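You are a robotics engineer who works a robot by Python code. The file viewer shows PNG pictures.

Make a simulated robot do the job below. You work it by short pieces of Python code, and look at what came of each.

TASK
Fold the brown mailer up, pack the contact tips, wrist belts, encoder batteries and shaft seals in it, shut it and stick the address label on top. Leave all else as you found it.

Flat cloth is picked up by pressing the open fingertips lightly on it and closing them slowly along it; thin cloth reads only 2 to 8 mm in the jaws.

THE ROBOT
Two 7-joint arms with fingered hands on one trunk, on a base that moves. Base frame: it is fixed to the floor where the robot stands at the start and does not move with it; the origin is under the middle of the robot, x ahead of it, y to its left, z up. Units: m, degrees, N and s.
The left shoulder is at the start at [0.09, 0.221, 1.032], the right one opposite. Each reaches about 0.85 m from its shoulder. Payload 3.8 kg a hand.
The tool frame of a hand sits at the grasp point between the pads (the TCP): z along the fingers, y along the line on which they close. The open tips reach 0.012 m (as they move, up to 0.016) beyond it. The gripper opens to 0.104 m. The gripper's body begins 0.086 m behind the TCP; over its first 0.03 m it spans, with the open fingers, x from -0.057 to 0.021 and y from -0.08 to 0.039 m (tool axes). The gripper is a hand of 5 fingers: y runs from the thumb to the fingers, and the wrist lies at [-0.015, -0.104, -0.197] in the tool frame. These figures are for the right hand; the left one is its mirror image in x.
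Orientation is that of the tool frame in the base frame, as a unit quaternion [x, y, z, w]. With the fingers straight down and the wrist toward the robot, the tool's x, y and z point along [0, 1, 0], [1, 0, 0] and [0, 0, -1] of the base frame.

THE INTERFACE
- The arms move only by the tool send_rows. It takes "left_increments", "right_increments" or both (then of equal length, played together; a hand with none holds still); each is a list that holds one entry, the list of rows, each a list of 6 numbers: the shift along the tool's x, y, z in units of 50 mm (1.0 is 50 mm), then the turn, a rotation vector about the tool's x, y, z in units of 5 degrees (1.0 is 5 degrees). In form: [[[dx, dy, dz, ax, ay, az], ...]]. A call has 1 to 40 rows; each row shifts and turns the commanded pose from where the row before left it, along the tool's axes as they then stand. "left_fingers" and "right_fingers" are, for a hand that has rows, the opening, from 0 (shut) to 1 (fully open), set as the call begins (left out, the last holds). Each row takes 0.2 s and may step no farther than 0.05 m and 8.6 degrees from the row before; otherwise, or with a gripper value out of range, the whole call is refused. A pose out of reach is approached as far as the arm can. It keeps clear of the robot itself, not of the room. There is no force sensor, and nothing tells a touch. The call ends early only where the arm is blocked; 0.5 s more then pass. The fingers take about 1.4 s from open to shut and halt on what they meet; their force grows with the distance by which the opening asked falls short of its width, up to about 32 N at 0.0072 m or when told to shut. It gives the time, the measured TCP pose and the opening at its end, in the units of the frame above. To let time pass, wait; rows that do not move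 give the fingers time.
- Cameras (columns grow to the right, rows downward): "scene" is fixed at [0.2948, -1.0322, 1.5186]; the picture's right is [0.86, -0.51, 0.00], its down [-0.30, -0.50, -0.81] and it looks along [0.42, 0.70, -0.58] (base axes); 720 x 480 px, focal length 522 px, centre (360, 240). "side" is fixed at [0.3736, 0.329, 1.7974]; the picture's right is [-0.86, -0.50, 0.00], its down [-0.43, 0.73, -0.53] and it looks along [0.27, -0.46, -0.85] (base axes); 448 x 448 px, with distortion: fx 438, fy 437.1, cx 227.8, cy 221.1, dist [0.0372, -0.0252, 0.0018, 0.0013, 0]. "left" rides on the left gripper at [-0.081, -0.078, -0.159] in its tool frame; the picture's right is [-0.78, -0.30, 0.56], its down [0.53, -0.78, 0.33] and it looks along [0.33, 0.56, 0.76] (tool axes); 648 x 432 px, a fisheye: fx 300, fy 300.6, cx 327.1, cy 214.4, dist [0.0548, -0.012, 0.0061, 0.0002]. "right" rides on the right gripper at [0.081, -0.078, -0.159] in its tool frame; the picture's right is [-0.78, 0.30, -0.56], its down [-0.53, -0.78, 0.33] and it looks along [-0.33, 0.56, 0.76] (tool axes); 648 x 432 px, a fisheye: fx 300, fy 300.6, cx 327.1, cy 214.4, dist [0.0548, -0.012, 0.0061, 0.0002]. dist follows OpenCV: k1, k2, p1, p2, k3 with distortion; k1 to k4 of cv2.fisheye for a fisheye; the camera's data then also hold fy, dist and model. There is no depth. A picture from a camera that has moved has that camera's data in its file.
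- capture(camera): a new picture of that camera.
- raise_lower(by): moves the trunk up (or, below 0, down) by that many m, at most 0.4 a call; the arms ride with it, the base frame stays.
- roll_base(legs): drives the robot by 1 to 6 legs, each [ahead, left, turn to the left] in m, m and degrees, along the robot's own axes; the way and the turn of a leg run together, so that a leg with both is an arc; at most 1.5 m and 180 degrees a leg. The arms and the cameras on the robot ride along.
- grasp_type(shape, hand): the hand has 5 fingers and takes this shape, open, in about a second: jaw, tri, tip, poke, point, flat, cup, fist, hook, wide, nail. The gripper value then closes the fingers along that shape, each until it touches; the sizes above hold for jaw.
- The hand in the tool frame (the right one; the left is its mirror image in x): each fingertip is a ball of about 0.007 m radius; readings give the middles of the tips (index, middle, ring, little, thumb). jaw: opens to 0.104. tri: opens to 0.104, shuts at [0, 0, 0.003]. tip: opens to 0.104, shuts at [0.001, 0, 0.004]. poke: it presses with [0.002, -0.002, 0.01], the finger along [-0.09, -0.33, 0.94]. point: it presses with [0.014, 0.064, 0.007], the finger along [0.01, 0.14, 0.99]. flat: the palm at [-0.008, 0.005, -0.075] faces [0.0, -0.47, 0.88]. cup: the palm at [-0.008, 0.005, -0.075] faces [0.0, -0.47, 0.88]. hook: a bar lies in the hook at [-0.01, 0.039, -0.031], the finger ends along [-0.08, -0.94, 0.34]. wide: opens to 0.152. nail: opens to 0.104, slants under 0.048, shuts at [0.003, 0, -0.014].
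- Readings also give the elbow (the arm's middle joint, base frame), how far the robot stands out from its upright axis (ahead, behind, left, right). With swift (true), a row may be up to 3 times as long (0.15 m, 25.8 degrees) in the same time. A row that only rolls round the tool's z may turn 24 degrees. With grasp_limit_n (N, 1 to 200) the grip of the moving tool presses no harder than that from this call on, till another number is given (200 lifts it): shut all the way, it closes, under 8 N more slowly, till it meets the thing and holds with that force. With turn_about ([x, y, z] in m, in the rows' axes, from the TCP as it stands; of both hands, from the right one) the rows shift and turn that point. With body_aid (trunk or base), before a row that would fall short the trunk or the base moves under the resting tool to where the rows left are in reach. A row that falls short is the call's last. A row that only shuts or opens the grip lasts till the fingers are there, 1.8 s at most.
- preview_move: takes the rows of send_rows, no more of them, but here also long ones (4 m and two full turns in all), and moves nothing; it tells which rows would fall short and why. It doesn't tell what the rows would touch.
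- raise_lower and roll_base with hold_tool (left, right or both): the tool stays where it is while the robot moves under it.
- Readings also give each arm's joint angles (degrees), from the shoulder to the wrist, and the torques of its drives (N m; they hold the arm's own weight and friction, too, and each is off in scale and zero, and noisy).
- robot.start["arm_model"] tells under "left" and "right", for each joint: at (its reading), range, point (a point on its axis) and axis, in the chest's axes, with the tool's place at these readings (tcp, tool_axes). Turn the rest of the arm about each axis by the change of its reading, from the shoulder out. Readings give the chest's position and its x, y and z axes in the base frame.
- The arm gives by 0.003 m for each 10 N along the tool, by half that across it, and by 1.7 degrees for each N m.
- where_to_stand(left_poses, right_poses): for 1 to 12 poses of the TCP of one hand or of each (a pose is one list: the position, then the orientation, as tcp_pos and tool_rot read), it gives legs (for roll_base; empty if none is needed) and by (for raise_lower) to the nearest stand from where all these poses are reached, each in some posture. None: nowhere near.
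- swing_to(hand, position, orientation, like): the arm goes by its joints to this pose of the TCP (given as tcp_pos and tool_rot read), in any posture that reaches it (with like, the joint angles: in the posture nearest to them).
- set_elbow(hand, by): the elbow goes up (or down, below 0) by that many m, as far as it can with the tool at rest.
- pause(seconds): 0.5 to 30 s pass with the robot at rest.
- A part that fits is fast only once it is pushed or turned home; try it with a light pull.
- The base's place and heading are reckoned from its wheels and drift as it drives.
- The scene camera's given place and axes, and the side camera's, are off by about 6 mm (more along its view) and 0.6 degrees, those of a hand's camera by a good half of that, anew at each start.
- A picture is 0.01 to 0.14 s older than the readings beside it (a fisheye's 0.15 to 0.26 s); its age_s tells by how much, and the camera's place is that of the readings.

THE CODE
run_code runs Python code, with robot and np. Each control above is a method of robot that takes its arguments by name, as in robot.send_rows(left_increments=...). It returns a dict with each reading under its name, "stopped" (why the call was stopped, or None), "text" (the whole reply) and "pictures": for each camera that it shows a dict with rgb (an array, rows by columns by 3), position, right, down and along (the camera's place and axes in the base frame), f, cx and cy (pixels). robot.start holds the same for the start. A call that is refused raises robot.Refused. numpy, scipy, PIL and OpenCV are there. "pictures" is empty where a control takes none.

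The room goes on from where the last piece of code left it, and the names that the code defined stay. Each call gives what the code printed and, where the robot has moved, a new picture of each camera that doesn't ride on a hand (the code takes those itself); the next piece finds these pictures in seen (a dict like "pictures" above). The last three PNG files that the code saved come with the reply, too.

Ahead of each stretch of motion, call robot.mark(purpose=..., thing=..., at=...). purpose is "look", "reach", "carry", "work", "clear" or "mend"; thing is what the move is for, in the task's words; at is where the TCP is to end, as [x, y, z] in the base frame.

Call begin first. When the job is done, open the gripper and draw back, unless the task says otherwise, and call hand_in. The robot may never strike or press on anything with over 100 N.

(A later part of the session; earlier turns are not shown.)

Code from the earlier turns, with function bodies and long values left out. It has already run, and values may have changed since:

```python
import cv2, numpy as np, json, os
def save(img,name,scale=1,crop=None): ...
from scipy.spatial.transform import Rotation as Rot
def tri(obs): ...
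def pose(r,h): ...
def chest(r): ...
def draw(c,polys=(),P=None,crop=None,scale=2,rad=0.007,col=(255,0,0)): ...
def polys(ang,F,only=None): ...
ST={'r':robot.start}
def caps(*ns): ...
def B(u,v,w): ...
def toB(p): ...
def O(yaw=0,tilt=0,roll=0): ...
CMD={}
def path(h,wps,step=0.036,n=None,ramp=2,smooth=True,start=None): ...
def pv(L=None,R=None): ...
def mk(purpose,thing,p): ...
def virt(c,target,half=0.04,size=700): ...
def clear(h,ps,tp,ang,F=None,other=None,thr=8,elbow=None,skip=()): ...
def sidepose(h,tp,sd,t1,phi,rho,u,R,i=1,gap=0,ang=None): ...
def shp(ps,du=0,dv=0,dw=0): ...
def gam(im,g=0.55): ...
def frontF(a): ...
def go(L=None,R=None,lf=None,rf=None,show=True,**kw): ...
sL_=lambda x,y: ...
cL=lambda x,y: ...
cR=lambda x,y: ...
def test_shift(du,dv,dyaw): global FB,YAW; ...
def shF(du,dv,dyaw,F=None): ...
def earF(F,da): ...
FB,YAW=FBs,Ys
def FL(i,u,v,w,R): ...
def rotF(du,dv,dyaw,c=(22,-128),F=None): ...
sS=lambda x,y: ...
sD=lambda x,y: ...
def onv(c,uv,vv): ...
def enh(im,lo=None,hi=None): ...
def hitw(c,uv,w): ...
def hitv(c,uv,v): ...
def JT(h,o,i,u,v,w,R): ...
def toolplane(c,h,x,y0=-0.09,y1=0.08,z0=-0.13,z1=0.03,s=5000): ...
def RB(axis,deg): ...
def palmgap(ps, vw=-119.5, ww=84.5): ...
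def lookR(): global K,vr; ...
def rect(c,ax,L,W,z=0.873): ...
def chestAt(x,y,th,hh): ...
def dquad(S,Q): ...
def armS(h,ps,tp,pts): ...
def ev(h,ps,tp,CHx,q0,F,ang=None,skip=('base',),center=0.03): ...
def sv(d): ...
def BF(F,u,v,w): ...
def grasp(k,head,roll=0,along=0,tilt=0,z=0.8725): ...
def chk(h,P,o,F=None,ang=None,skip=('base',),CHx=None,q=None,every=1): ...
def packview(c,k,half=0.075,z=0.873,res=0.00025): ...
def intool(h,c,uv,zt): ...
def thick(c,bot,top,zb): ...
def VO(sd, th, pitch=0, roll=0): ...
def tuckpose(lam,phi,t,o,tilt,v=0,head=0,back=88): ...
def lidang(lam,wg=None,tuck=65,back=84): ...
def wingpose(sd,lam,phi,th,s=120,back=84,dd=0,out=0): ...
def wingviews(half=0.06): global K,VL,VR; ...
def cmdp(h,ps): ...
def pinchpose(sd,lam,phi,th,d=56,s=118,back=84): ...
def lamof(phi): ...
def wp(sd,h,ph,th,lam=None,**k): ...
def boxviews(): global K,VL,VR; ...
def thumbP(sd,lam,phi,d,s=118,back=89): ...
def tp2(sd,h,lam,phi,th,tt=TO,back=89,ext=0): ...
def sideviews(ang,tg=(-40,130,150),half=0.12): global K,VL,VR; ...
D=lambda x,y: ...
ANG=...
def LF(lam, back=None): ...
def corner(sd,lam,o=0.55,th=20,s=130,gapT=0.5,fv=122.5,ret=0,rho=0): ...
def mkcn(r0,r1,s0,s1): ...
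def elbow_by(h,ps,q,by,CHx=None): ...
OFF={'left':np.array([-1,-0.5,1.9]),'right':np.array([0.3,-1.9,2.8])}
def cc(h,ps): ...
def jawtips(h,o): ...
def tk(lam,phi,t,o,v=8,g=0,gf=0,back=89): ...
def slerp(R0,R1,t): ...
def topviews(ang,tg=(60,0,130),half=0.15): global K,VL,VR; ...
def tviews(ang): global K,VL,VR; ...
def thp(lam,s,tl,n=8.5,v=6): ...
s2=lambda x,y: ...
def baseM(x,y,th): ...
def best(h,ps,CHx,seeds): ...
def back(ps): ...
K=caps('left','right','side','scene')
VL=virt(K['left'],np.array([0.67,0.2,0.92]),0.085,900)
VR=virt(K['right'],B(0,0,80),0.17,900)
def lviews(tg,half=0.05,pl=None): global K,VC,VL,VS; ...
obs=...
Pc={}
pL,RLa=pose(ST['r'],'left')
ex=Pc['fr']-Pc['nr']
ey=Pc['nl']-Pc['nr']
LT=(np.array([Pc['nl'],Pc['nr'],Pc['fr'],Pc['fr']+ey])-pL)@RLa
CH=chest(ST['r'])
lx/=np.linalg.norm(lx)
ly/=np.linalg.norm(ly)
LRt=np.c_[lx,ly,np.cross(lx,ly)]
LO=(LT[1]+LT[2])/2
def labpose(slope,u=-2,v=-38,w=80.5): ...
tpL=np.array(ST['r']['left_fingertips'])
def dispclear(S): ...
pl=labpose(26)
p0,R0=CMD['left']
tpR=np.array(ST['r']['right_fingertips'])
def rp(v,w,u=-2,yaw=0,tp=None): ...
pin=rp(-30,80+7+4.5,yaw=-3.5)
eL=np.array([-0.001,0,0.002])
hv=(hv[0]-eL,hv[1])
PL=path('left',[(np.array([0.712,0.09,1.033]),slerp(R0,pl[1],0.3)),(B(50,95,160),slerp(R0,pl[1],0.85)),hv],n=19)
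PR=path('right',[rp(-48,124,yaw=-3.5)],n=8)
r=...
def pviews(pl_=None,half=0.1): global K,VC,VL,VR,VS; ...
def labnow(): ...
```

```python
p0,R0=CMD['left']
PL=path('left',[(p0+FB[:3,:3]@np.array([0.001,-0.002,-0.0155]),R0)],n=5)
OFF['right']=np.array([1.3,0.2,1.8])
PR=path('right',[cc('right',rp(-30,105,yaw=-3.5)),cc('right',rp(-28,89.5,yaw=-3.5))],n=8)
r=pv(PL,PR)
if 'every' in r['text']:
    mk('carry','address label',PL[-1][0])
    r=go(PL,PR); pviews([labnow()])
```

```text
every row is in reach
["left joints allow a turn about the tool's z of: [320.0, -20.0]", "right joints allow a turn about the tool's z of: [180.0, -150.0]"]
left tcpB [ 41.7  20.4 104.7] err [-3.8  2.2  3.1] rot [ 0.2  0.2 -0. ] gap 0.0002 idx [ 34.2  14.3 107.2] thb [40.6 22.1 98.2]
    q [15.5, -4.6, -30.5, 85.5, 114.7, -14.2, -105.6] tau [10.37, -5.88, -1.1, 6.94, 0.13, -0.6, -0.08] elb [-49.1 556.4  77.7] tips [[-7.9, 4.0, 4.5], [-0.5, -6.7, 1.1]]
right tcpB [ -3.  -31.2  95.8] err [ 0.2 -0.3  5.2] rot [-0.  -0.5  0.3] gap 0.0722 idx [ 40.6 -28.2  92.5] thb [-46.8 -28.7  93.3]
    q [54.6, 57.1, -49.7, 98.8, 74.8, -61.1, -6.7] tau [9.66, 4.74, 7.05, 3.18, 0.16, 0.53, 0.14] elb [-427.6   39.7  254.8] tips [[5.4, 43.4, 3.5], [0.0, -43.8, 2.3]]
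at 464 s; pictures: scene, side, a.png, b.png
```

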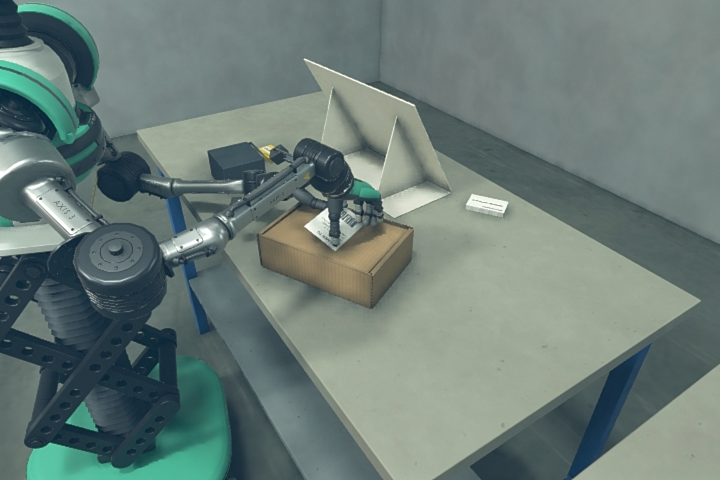

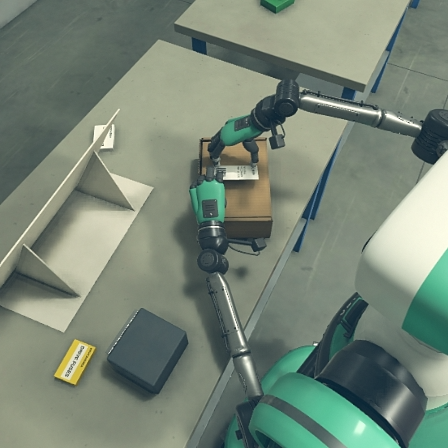

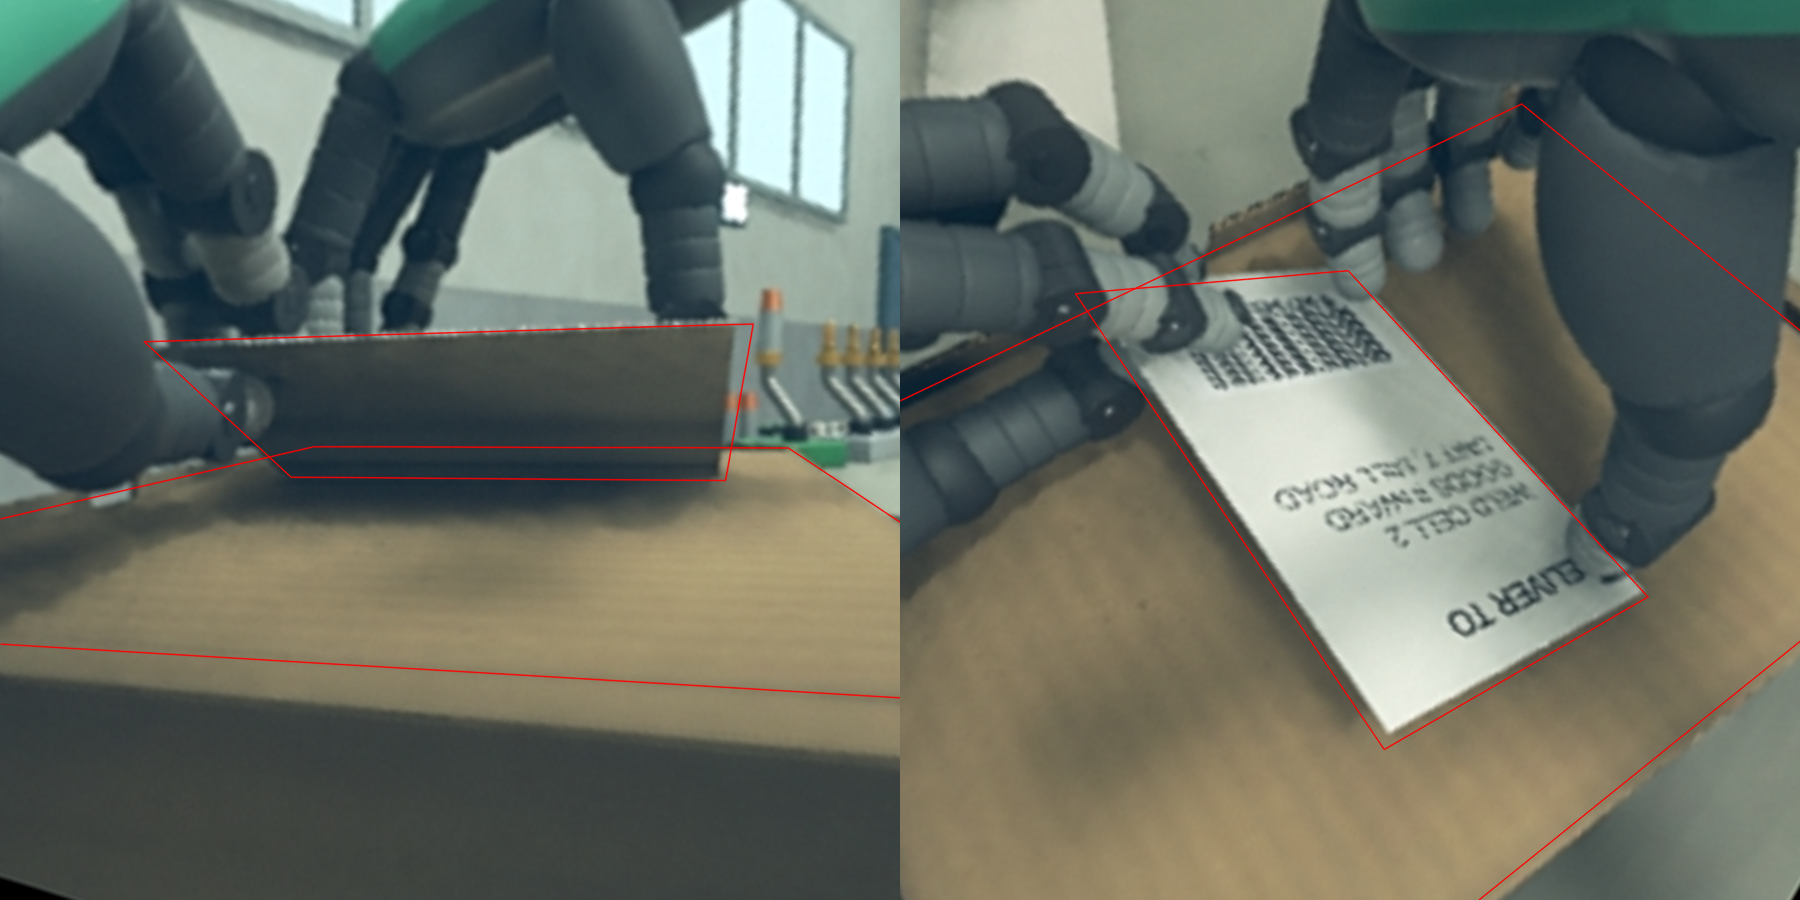

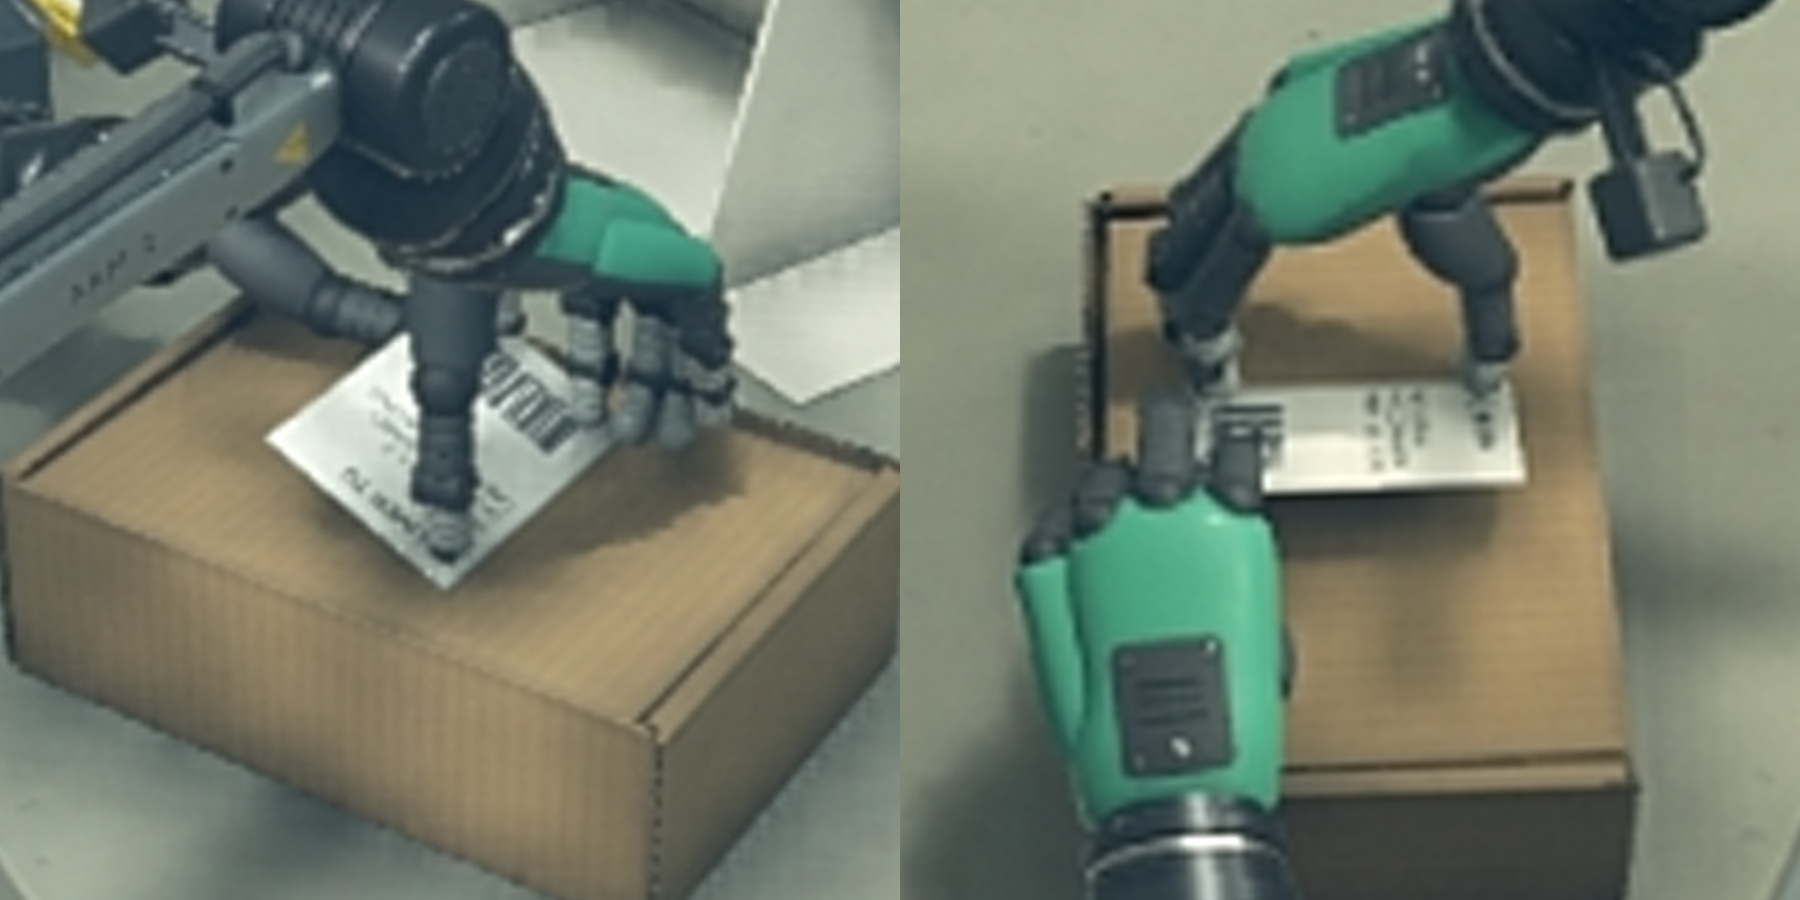

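```python
p0,R0=CMD['left']; pr,Rr=CMD['right']
PL=[(p0,R0)]*2+path('left',[(p0+FB[:3,:3]@np.array([0,0.028,0.001]),R0),(p0+FB[:3,:3]@np.array([-0.002,0.06,0.015]),R0)],n=7)
PR=[(pr+[0,0,-0.001*k],Rr) for k in(0.3,0.8,1.2,1.6,2.2,3,4,5,5.3)]
mk('clear','address label',PL[-1][0])
r=go(PL,PR,0.16); pviews()
```

```text
["left joints allow a turn about the tool's z of: [320.0, -40.0]", "right joints allow a turn about the tool's z of: [180.0, -150.0]"]
left tcpB [ 41.3  82.3 120.1] err [-2.2  4.1  3.5] rot [ 0.2  0.2 -0. ] gap 0.0177 idx [ 33.9  72.  133.1] thb [ 38.8  85.8 104. ]
    q [11.5, 10.4, -36.4, 101.9, 118.3, -6.1, -99.2] tau [9.02, -2.37, 0.82, 5.94, -0.22, -0.48, -0.17] elb [-18.4 626.4  68.2] tips [[-8.8, 15.3, 4.1], [-1.0, -16.3, 3.4]]
right tcpB [ -3.  -32.   90.6] err [ 0.2 -1.1  5.3] rot [ 0.1 -0.3  0.3] gap 0.077 idx [ 40.6 -29.   87.1] thb [-55.  -29.5  88.3]
    q [54.2, 56.9, -50.0, 98.3, 74.5, -60.7, -7.0] tau [10.73, 5.65, 8.28, 3.19, 0.13, 0.53, 0.08] elb [-427.2   39.2  253.5] tips [[5.4, 43.4, 3.5], [-0.4, -52.0, 2.3]]
at 467 s; pictures: scene, side, a.png, b.png
```

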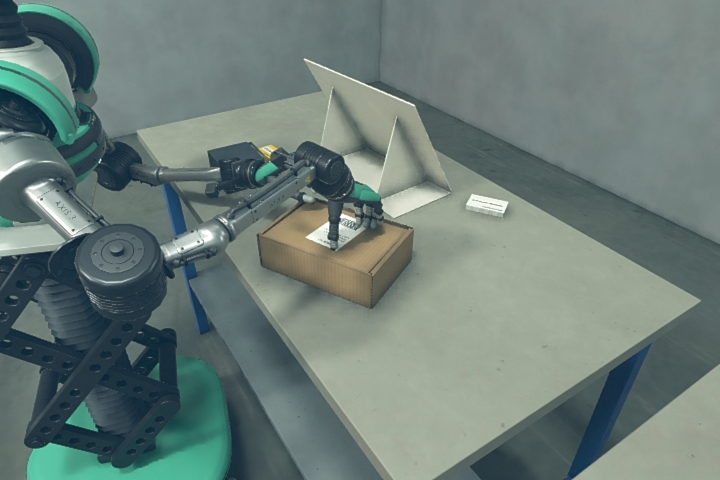

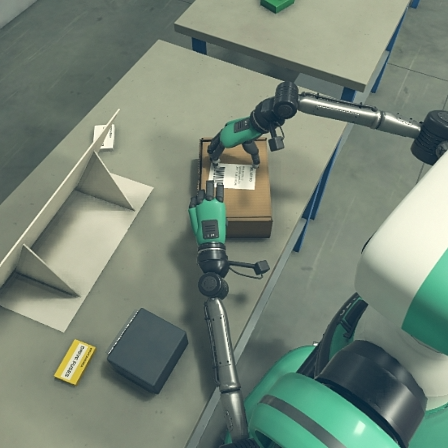

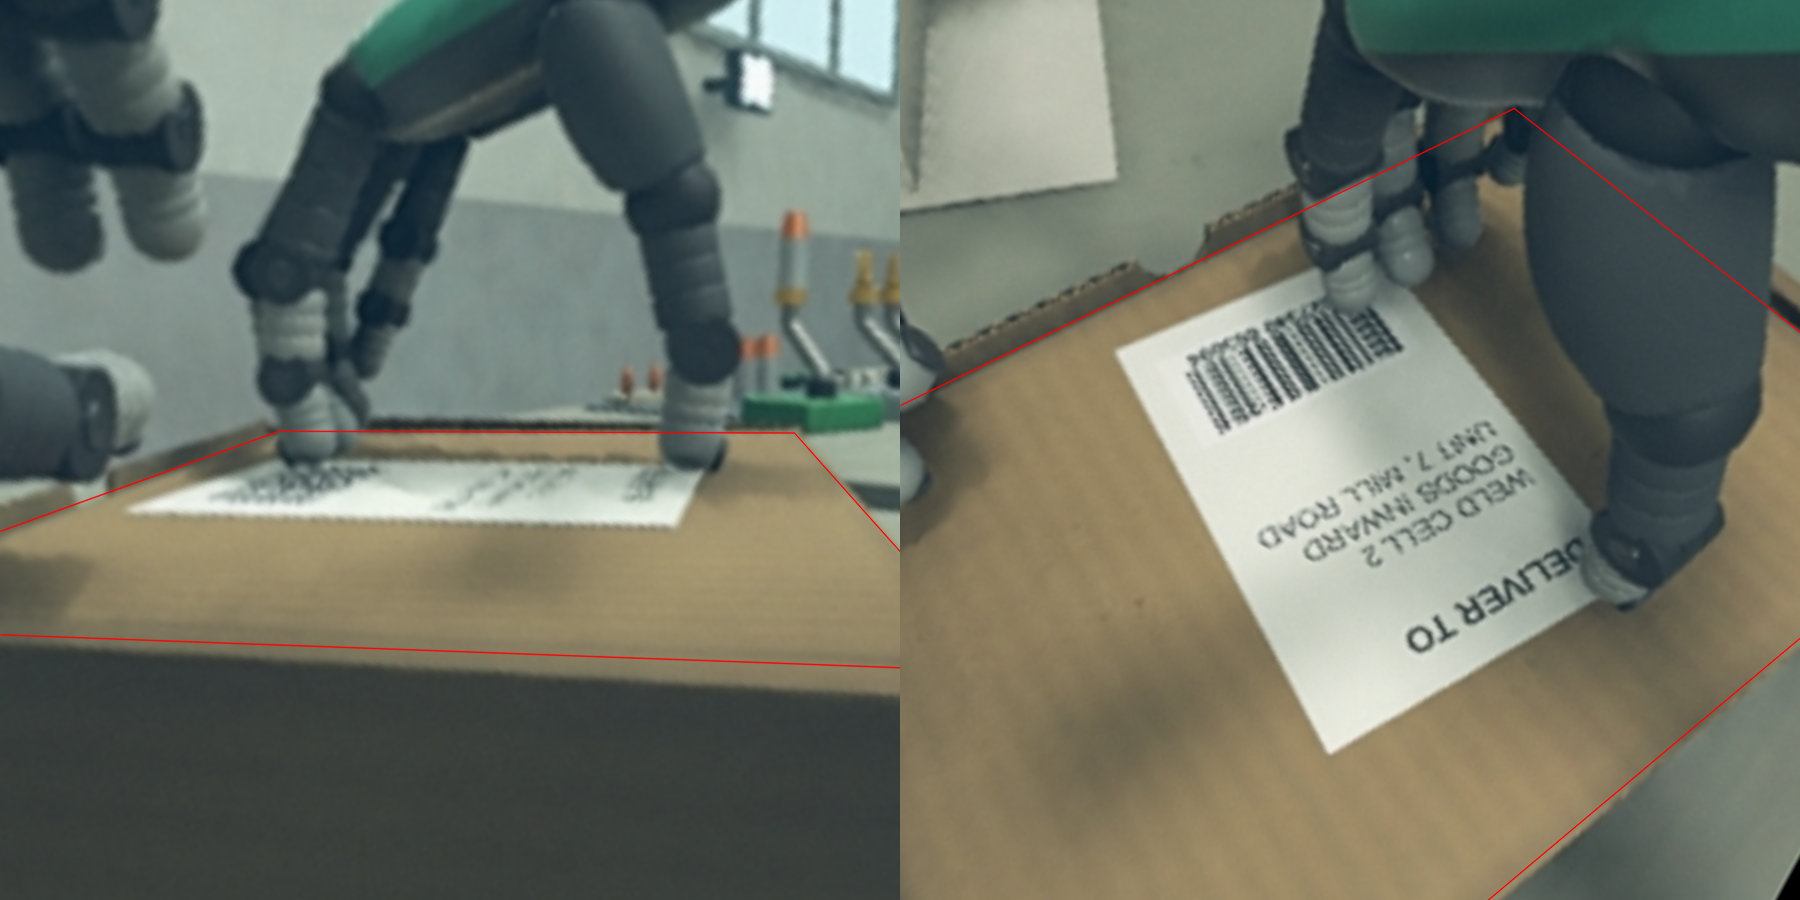

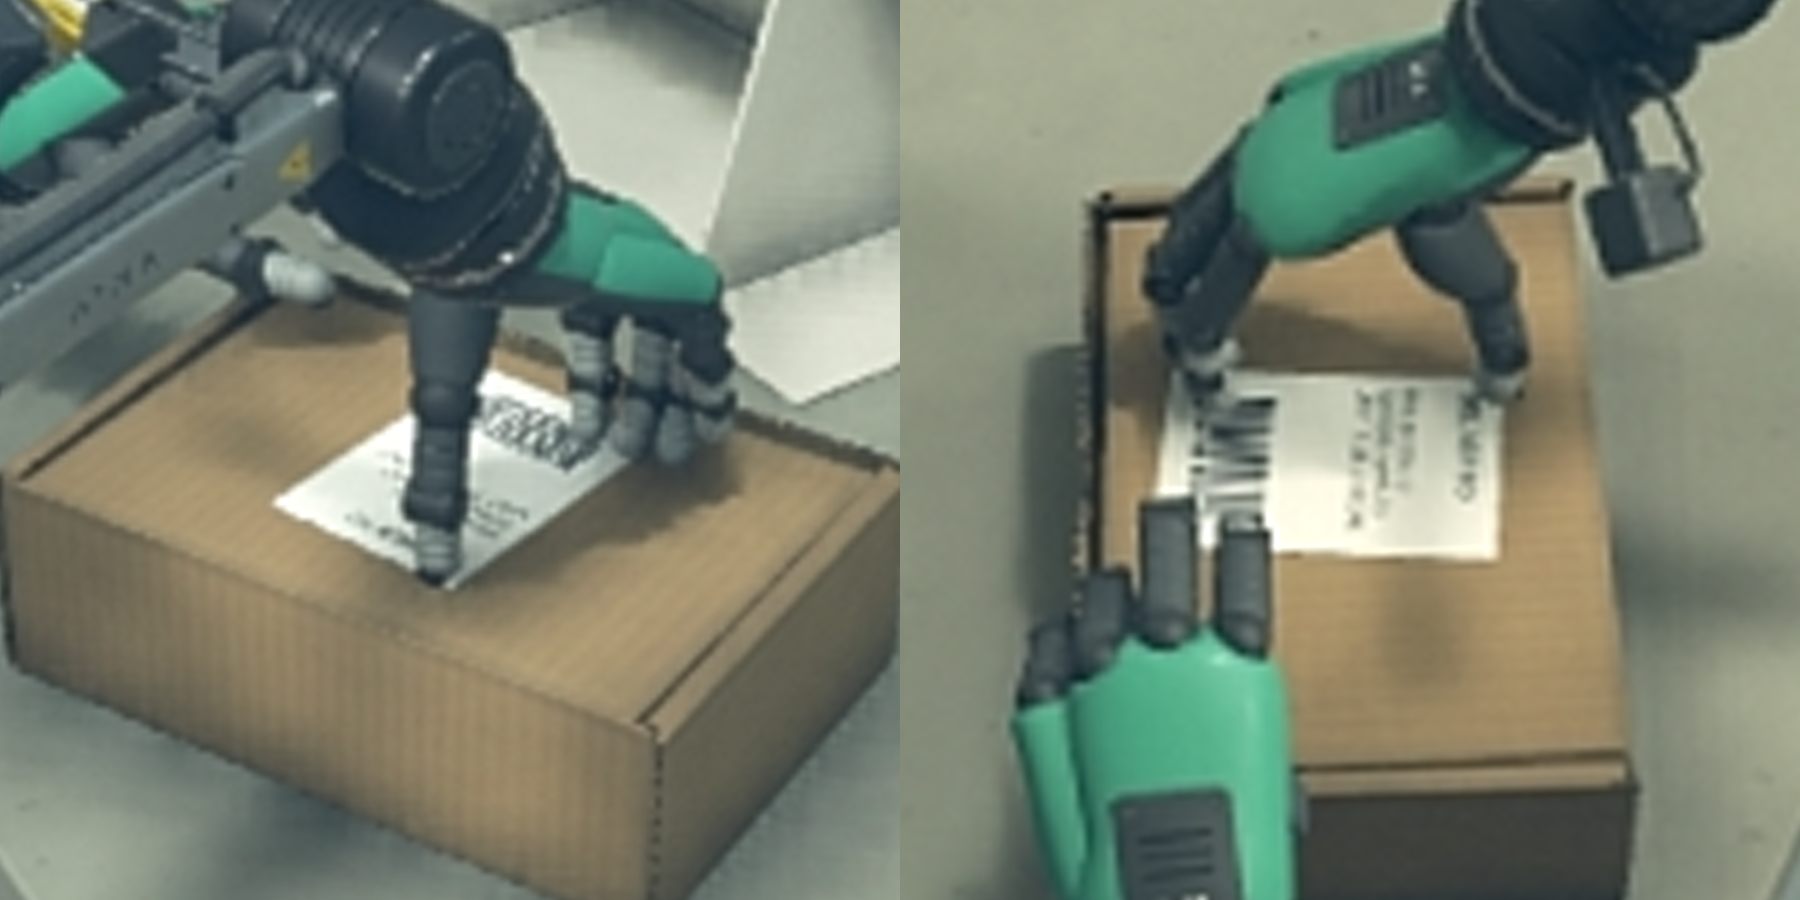

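```python
CH=chest(ST['r']); p0,R0=CMD['left']
PL=path('left',[(B(25,125,165),R0),(B(-10,175,215),O(-85,58))],n=11)
q=ST['r']['left_joint angles']
for i,ps in enumerate(PL):
    d=ev('left',ps,jawtips('left',0.2),CH,q,FB,center=0); q=d['q']; S,Nn=armS('left',ps,jawtips('left',0.2),d['pts'])
    if i%2==0: print(i,toB(ps[0]),sv(d),'disp%d'%dispclear(S))
OFF['right']=np.array([0.3,-0.6,1.8])
PR=path('right',[cc('right',rp(-26,99,yaw=-3.5)),cc('right',rp(0,103,u=0,yaw=-3.5)),cc('right',rp(24,97,u=1,yaw=-3.5))],n=7)+[cc('right',rp(25,w,u=1,yaw=-3.5)) for w in(91,86.5,83.5,83.5,83.5,83.5,83.5)]
for i,ps in enumerate(PR): 
    c=clear('right',ps,tpR,ANG,other=(PL[min(i,len(PL)-1)],tpL),thr=-20)
    if c: print(i,c)
r=pv(PL,PR)
if 'every' in r['text']:
    mk('work','address label',PR[-1][0])
    r=go(PL,PR); pviews()
```

```text
0 [ 42.5  82.  120.6] e0 q[11, 10, -36, 102, 118, -7, -100] mar32(j2) cl14 lid:thb elz0.93 disp42
2 [ 36.2 100.8 140. ] e0 q[13, 17, -40, 109, 119, 0, -95] mar35(j4) cl34 lid:thb elz0.94 disp47
4 [ 26.3 122.6 162.5] e0 q[16, 26, -46, 116, 123, 8, -93] mar27(j4) cl54 rL:thb elz0.95 disp59
6 [ 13.7 143.8 184.1] e0 q[26, 36, -56, 125, 135, 22, -98] mar18(j4) cl78 rL:thb elz0.99 disp88
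8 [ -1.4 164.7 204.9] e0 q[33, 41, -62, 134, 146, 32, -105] mar10(j4) cl105 rL:thb elz1.01 disp124
10 [-10. 175. 215.] e0 q[36, 43, -64, 138, 151, 37, -109] mar6(j4) cl119 rL:thb elz1.02 disp132
every row is in reach
["left joints allow a turn about the tool's z of: [210.0, -80.0]", "right joints allow a turn about the tool's z of: [160.0, -170.0]"]
left tcpB [-13.4 177.  218.9] err [-3.4  2.   3.9] rot [ 0.1  0.3 -0. ] gap 0.0177 idx [-21.1 164.7 229.7] thb [-14.9 182.7 203.3]
    q [33.9, 42.1, -62.4, 138.6, 152.9, 37.1, -111.9] tau [9.28, 1.76, 3.62, 3.28, -0.76, -0.56, -0.03] elb [129.5 686.4 157.4] tips [[-8.8, 15.3, 4.1], [-1.0, -16.3, 3.4]]
right tcpB [ 0.5 22.5 89.9] err [-0.3 -0.4  5.3] rot [ 0.  -0.1  0.3] gap 0.0741 idx [44.1 25.5 86.3] thb [-44.2  25.1  87.9]
    q [52.6, 57.2, -51.1, 108.1, 68.3, -61.5, 3.5] tau [9.15, 4.78, 6.77, 2.67, 0.01, 0.49, 0.05] elb [-428.3   41.2  250.4] tips [[5.4, 43.4, 3.5], [0.1, -44.7, 2.1]]
at 471 s; pictures: scene, side, a.png, b.png
```

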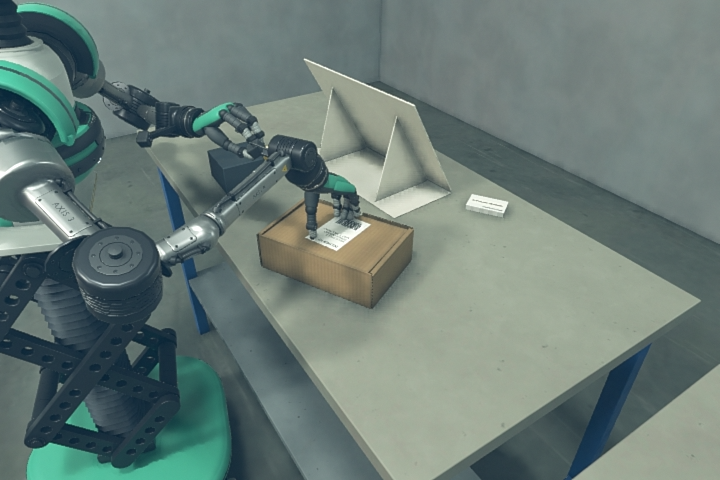

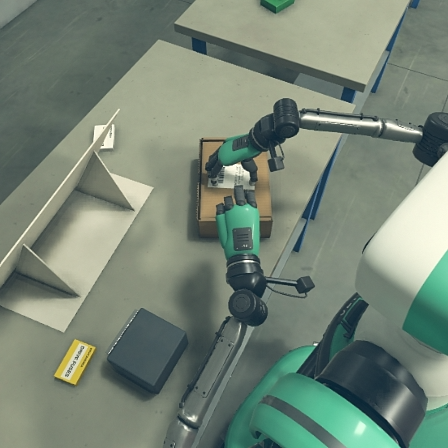

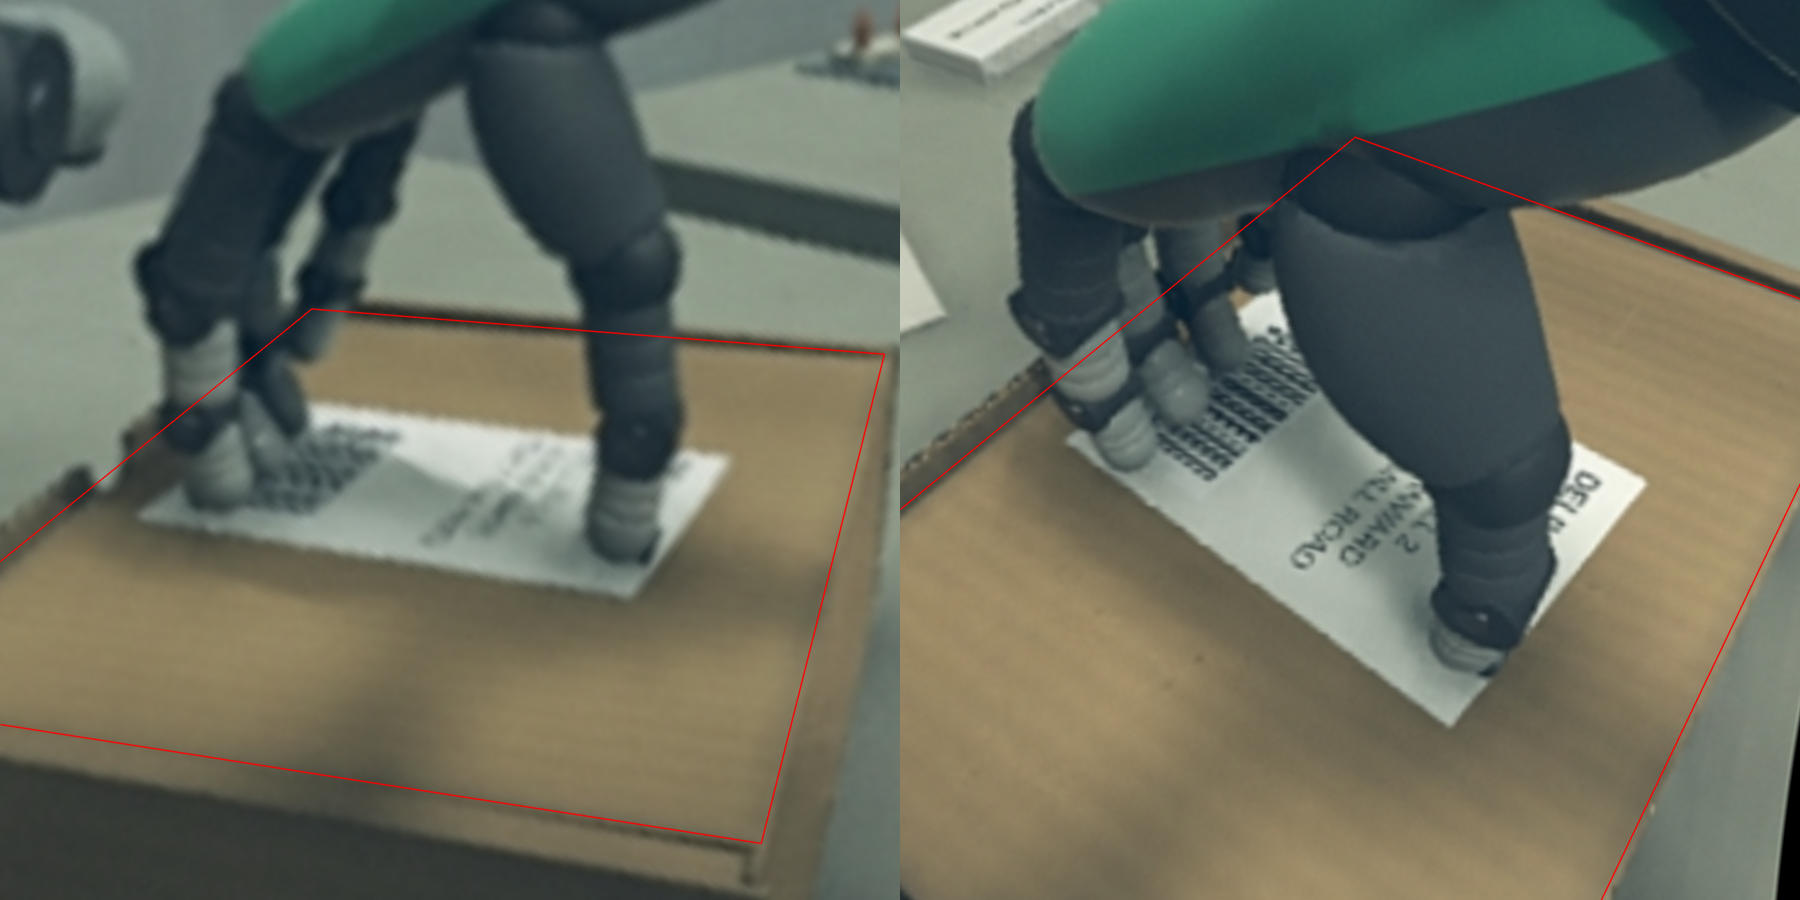

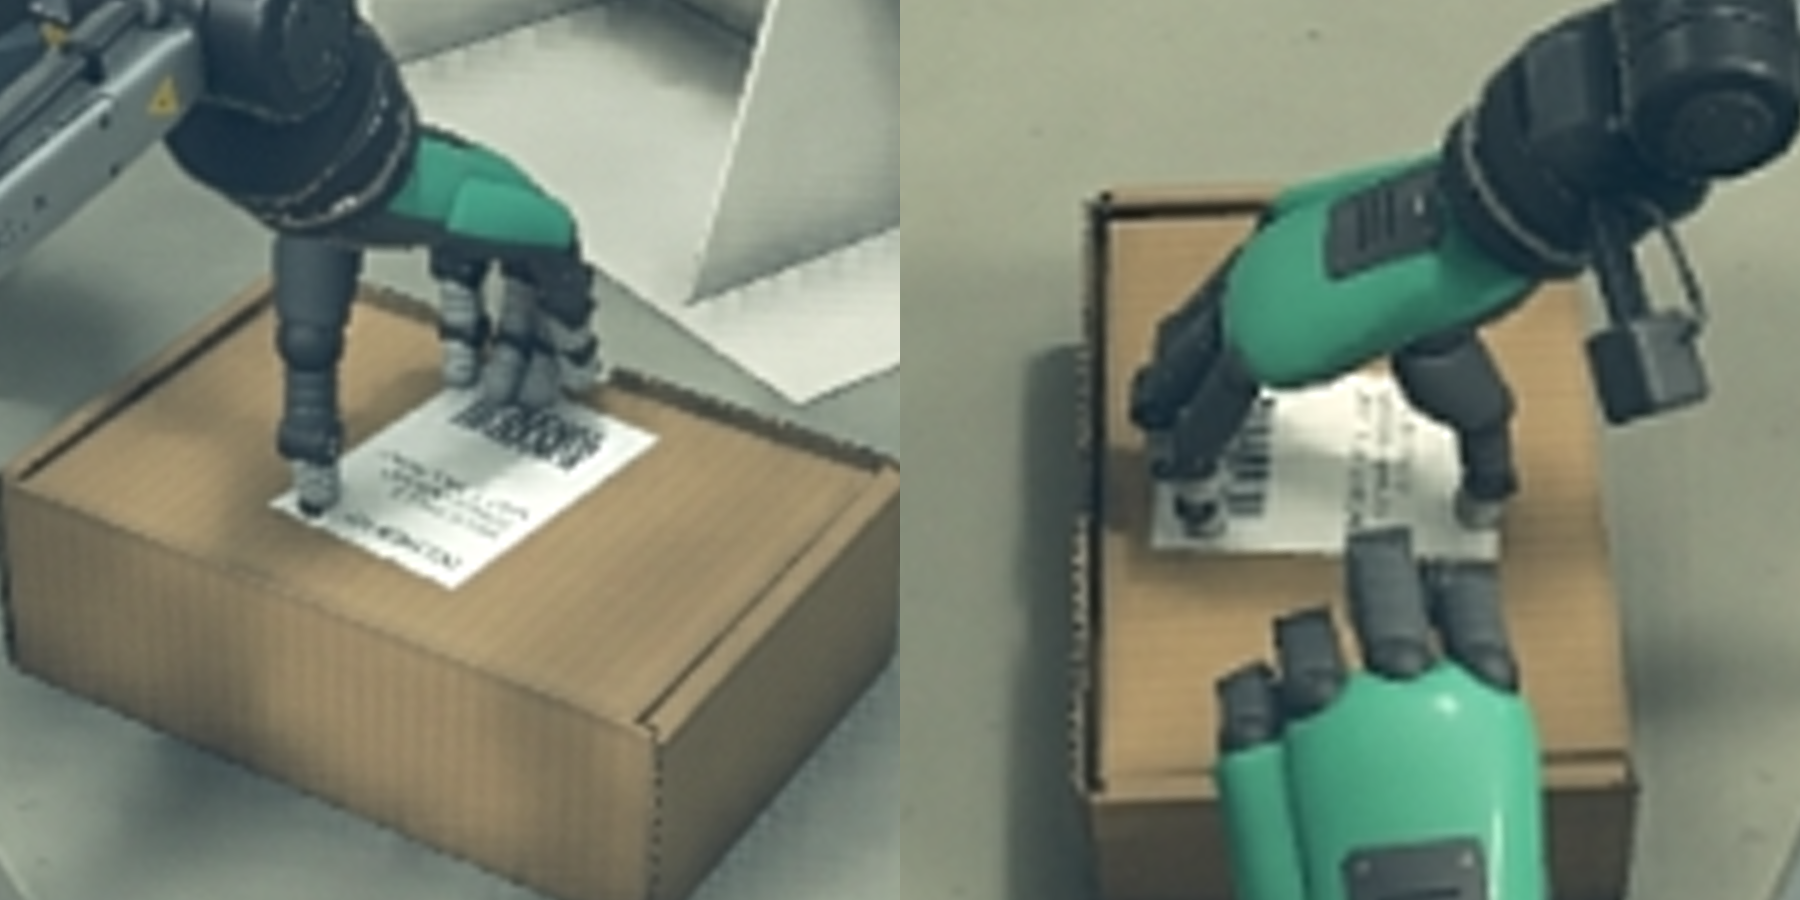

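```python
PR=path('right',[cc('right',rp(23,95,u=1,yaw=-3.5)),cc('right',rp(14,97,u=1,yaw=-3.5)),cc('right',rp(5,93,u=1,yaw=-3.5))],n=5)+[cc('right',rp(4,w,u=1,yaw=-3.5)) for w in(88,84.5,82.5)]
mk('work','address label',PR[-1][0])
r=go(None,PR)
PR=[cc('right',rp(4,w,u=1,yaw=-3.5)) for w in(82.5,82.5,82.3,82,81.5,81,81,81,81,81,81)]
r=go(None,PR,None,0.14,grasp_limit_n=20); pviews()
```

```text
["right joints allow a turn about the tool's z of: [170.0, -160.0]"]
left tcpB [-13.2 177.9 218. ] err [-3.2  2.9  3. ] rot [ 0.1  0.3 -0. ] gap 0.0177 idx [-20.9 165.6 228.8] thb [-14.7 183.6 202.4]
    q [33.9, 42.2, -62.3, 138.6, 152.9, 37.1, -111.8] tau [8.78, 1.35, 3.06, 4.44, -0.89, -0.52, -0.01] elb [129.5 686.4 157.4] tips [[-8.8, 15.3, 4.1], [-1.0, -16.3, 3.4]]
right tcpB [ 1.5  1.8 89.3] err [ 0.8 -0.   5.7] rot [ 0.1 -0.3  0.2] gap 0.0729 idx [45.2  4.7 85.8] thb [-42.9   4.7  86.8]
    q [53.0, 56.7, -50.3, 104.1, 70.5, -61.2, -0.7] tau [9.15, 4.6, 6.03, 2.37, 0.06, 0.2, -0.03] elb [-429.3   42.4  251.7] tips [[5.4, 43.4, 3.5], [0.3, -44.5, 2.5]]
["right joints allow a turn about the tool's z of: [170.0, -160.0]"]
left tcpB [-12.8 177.6 218.1] err [-2.8  2.6  3.1] rot [ 0.2  0.3 -0.2] gap 0.0177 idx [-20.5 165.3 228.9] thb [-14.3 183.3 202.5]
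    q [34.0, 42.1, -62.3, 138.5, 153.0, 37.1, -111.8] tau [9.2, 1.41, 3.13, 4.02, -0.81, -0.54, -0.09] elb [129.5 686.4 157.4] tips [[-8.8, 15.3, 4.1], [-1.0, -16.3, 3.4]]
right tcpB [ 1.4  1.1 91.5] err [ 0.7 -0.8  9.4] rot [ 0.1 -0.7  0.3] gap 0.0142 idx [16.3  5.7 87.7] thb [-14.6   2.2  88.7]
    q [52.8, 56.9, -50.1, 104.2, 70.6, -60.8, -0.7] tau [6.75, 5.52, 4.03, 1.79, 0.06, -1.03, -0.03] elb [-429.3   42.3  250.5] tips [[5.4, 14.6, 3.9], [0.2, -16.1, 2.7]]
at 477 s; pictures: scene, side, a.png, b.png
```

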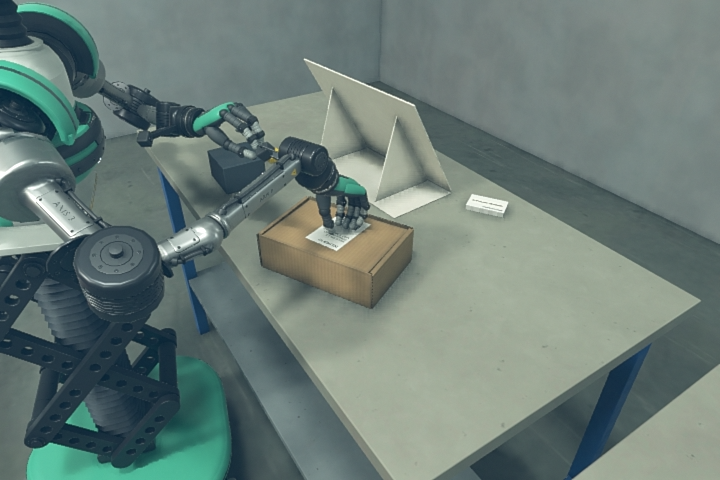

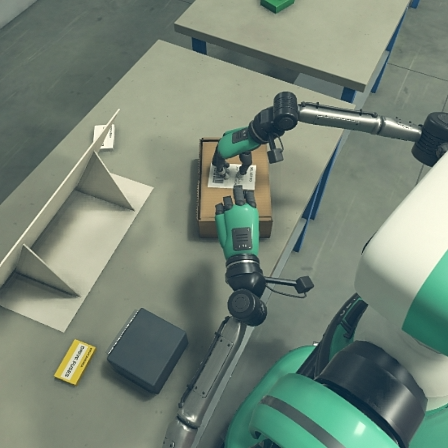

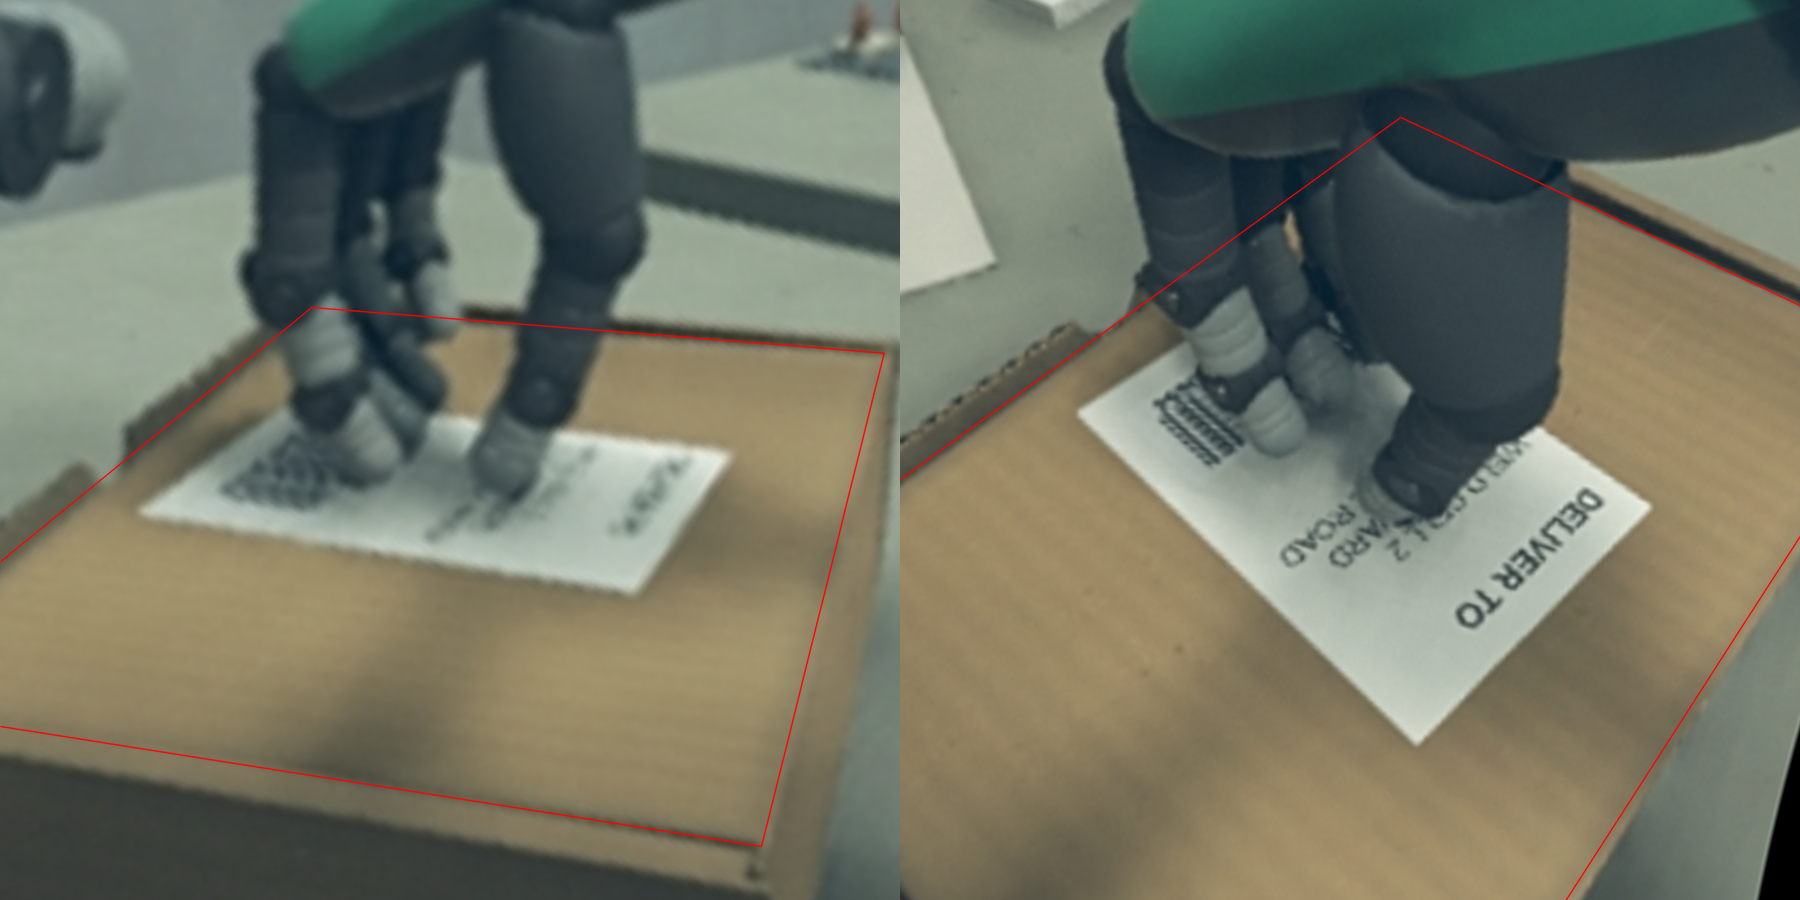

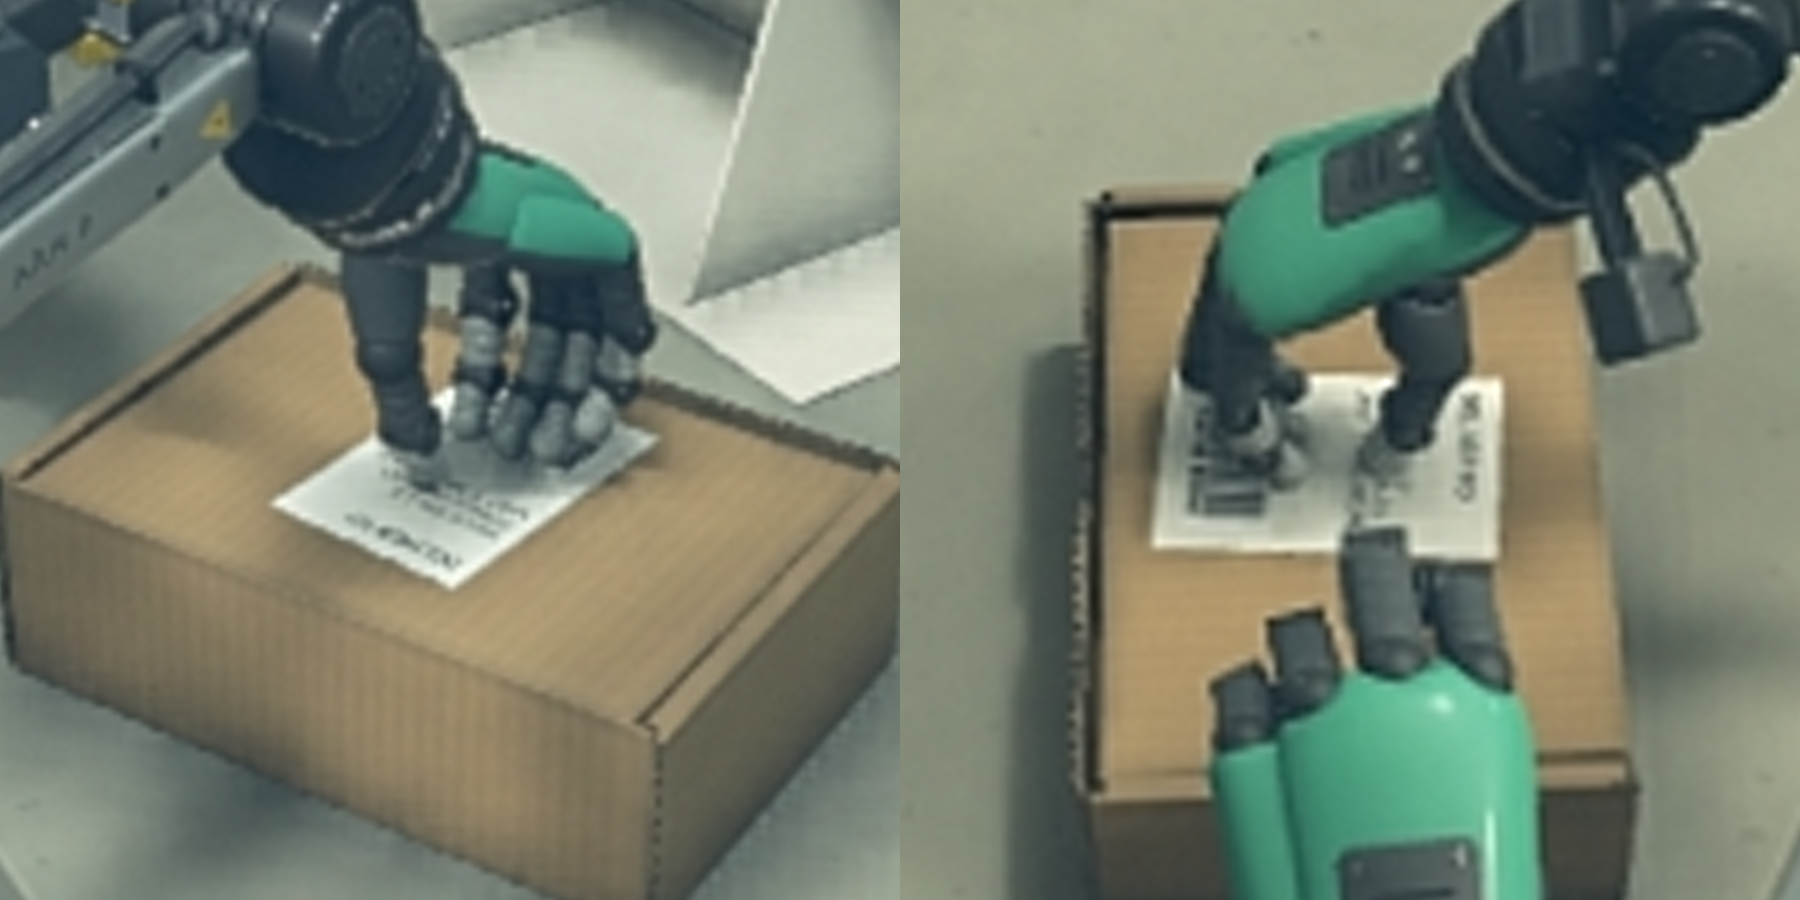

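```python
p0,R0=CMD['right']
PR=path('right',[(p0+[0,0,0.04],R0),(B(-25,-70,185),O(-6,8)),(B(-70,-200,225),O(-10,15))],n=12)
PL=path('left',[(B(70,270,245),O(-88,58))],n=12)
chk('left',PL,1.0,every=6); chk('right',PR,1.0,every=4)
r=pv(PL,PR)
if 'every' in r['text']:
    mk('clear','mailer',PR[-1][0])
    r=go(PL,PR,1.0,1.0)
    K=caps('left','right','side','scene')
    save(np.hstack([virt(K['scene'],B(0,0,50),0.19,900)['rgb'],virt(K['side'],B(0,0,50),0.19,900)['rgb']]),'a.png')
    save(np.hstack([virt(K['left'],B(0,0,50),0.19,900)['rgb'],virt(K['right'],B(0,0,50),0.19,900)['rgb']]),'b.png')
    S0_=robot.start['pictures']
    save(np.vstack([np.hstack([S0_['scene']['rgb'],cv2.resize(S0_['side']['rgb'],(480,480))]),np.hstack([K['scene']['rgb'],cv2.resize(K['side']['rgb'],(480,480))])]),'c.png')
```

```text
0 [ -7. 178. 216.] e0 q[33, 43, -62, 138, 152, 36, -111] mar5(j4) cl106 rL:thb elz1.02
6 [ 38. 232. 233.] e6 q[21, 57, -43, 143, 160, 22, -110] mar1(j4) cl157 sL:thb elz1.05
11 [ 70. 270. 245.] e12 q[6, 65, -23, 143, 163, 9, -105] mar1(j4) cl195 sL:thb elz1.08
0 [ 1.  2. 92.] e0 q[53, 57, -50, 105, 70, -62, 0] mar39(j4) cl1 lid:thb elz1.11
4 [-17. -46. 173.] e0 q[57, 63, -43, 103, 80, -63, -6] mar41(j4) cl74 lid:thb elz1.14
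8 [ -51. -145.  215.] e0 q[58, 65, -37, 88, 91, -62, -22] mar53(j6) cl113 rR:thb elz1.15
11 [ -70. -200.  225.] e0 q[61, 63, -35, 76, 95, -63, -32] mar51(j6) cl138 sR:thb elz1.15
left hand would fall short: row 7, 8, 9, 10, 12 (row 7: joint 4 at its end (1 is at the shoulder); short by 0.014 m and 0.0 degrees; the last pose is in reach with the trunk moved by 0.05 m; with body_aid the robot looks for a place from which the rows are in reach)
left fingertips at the last pose, as now bent (base frame): [[0.61, -0.013, 1.121], [0.624, -0.002, 1.121], [0.606, 0.058, 1.133], [0.612, 0.069, 1.136], [0.607, 0.006, 1.095]]
right fingertips at the last pose, as now bent (base frame): [[0.738, -0.465, 1.088], [0.744, -0.481, 1.088], [0.75, -0.496, 1.091], [0.754, -0.512, 1.104], [0.713, -0.481, 1.081]]
at 477 s; pictures: scene, side
```

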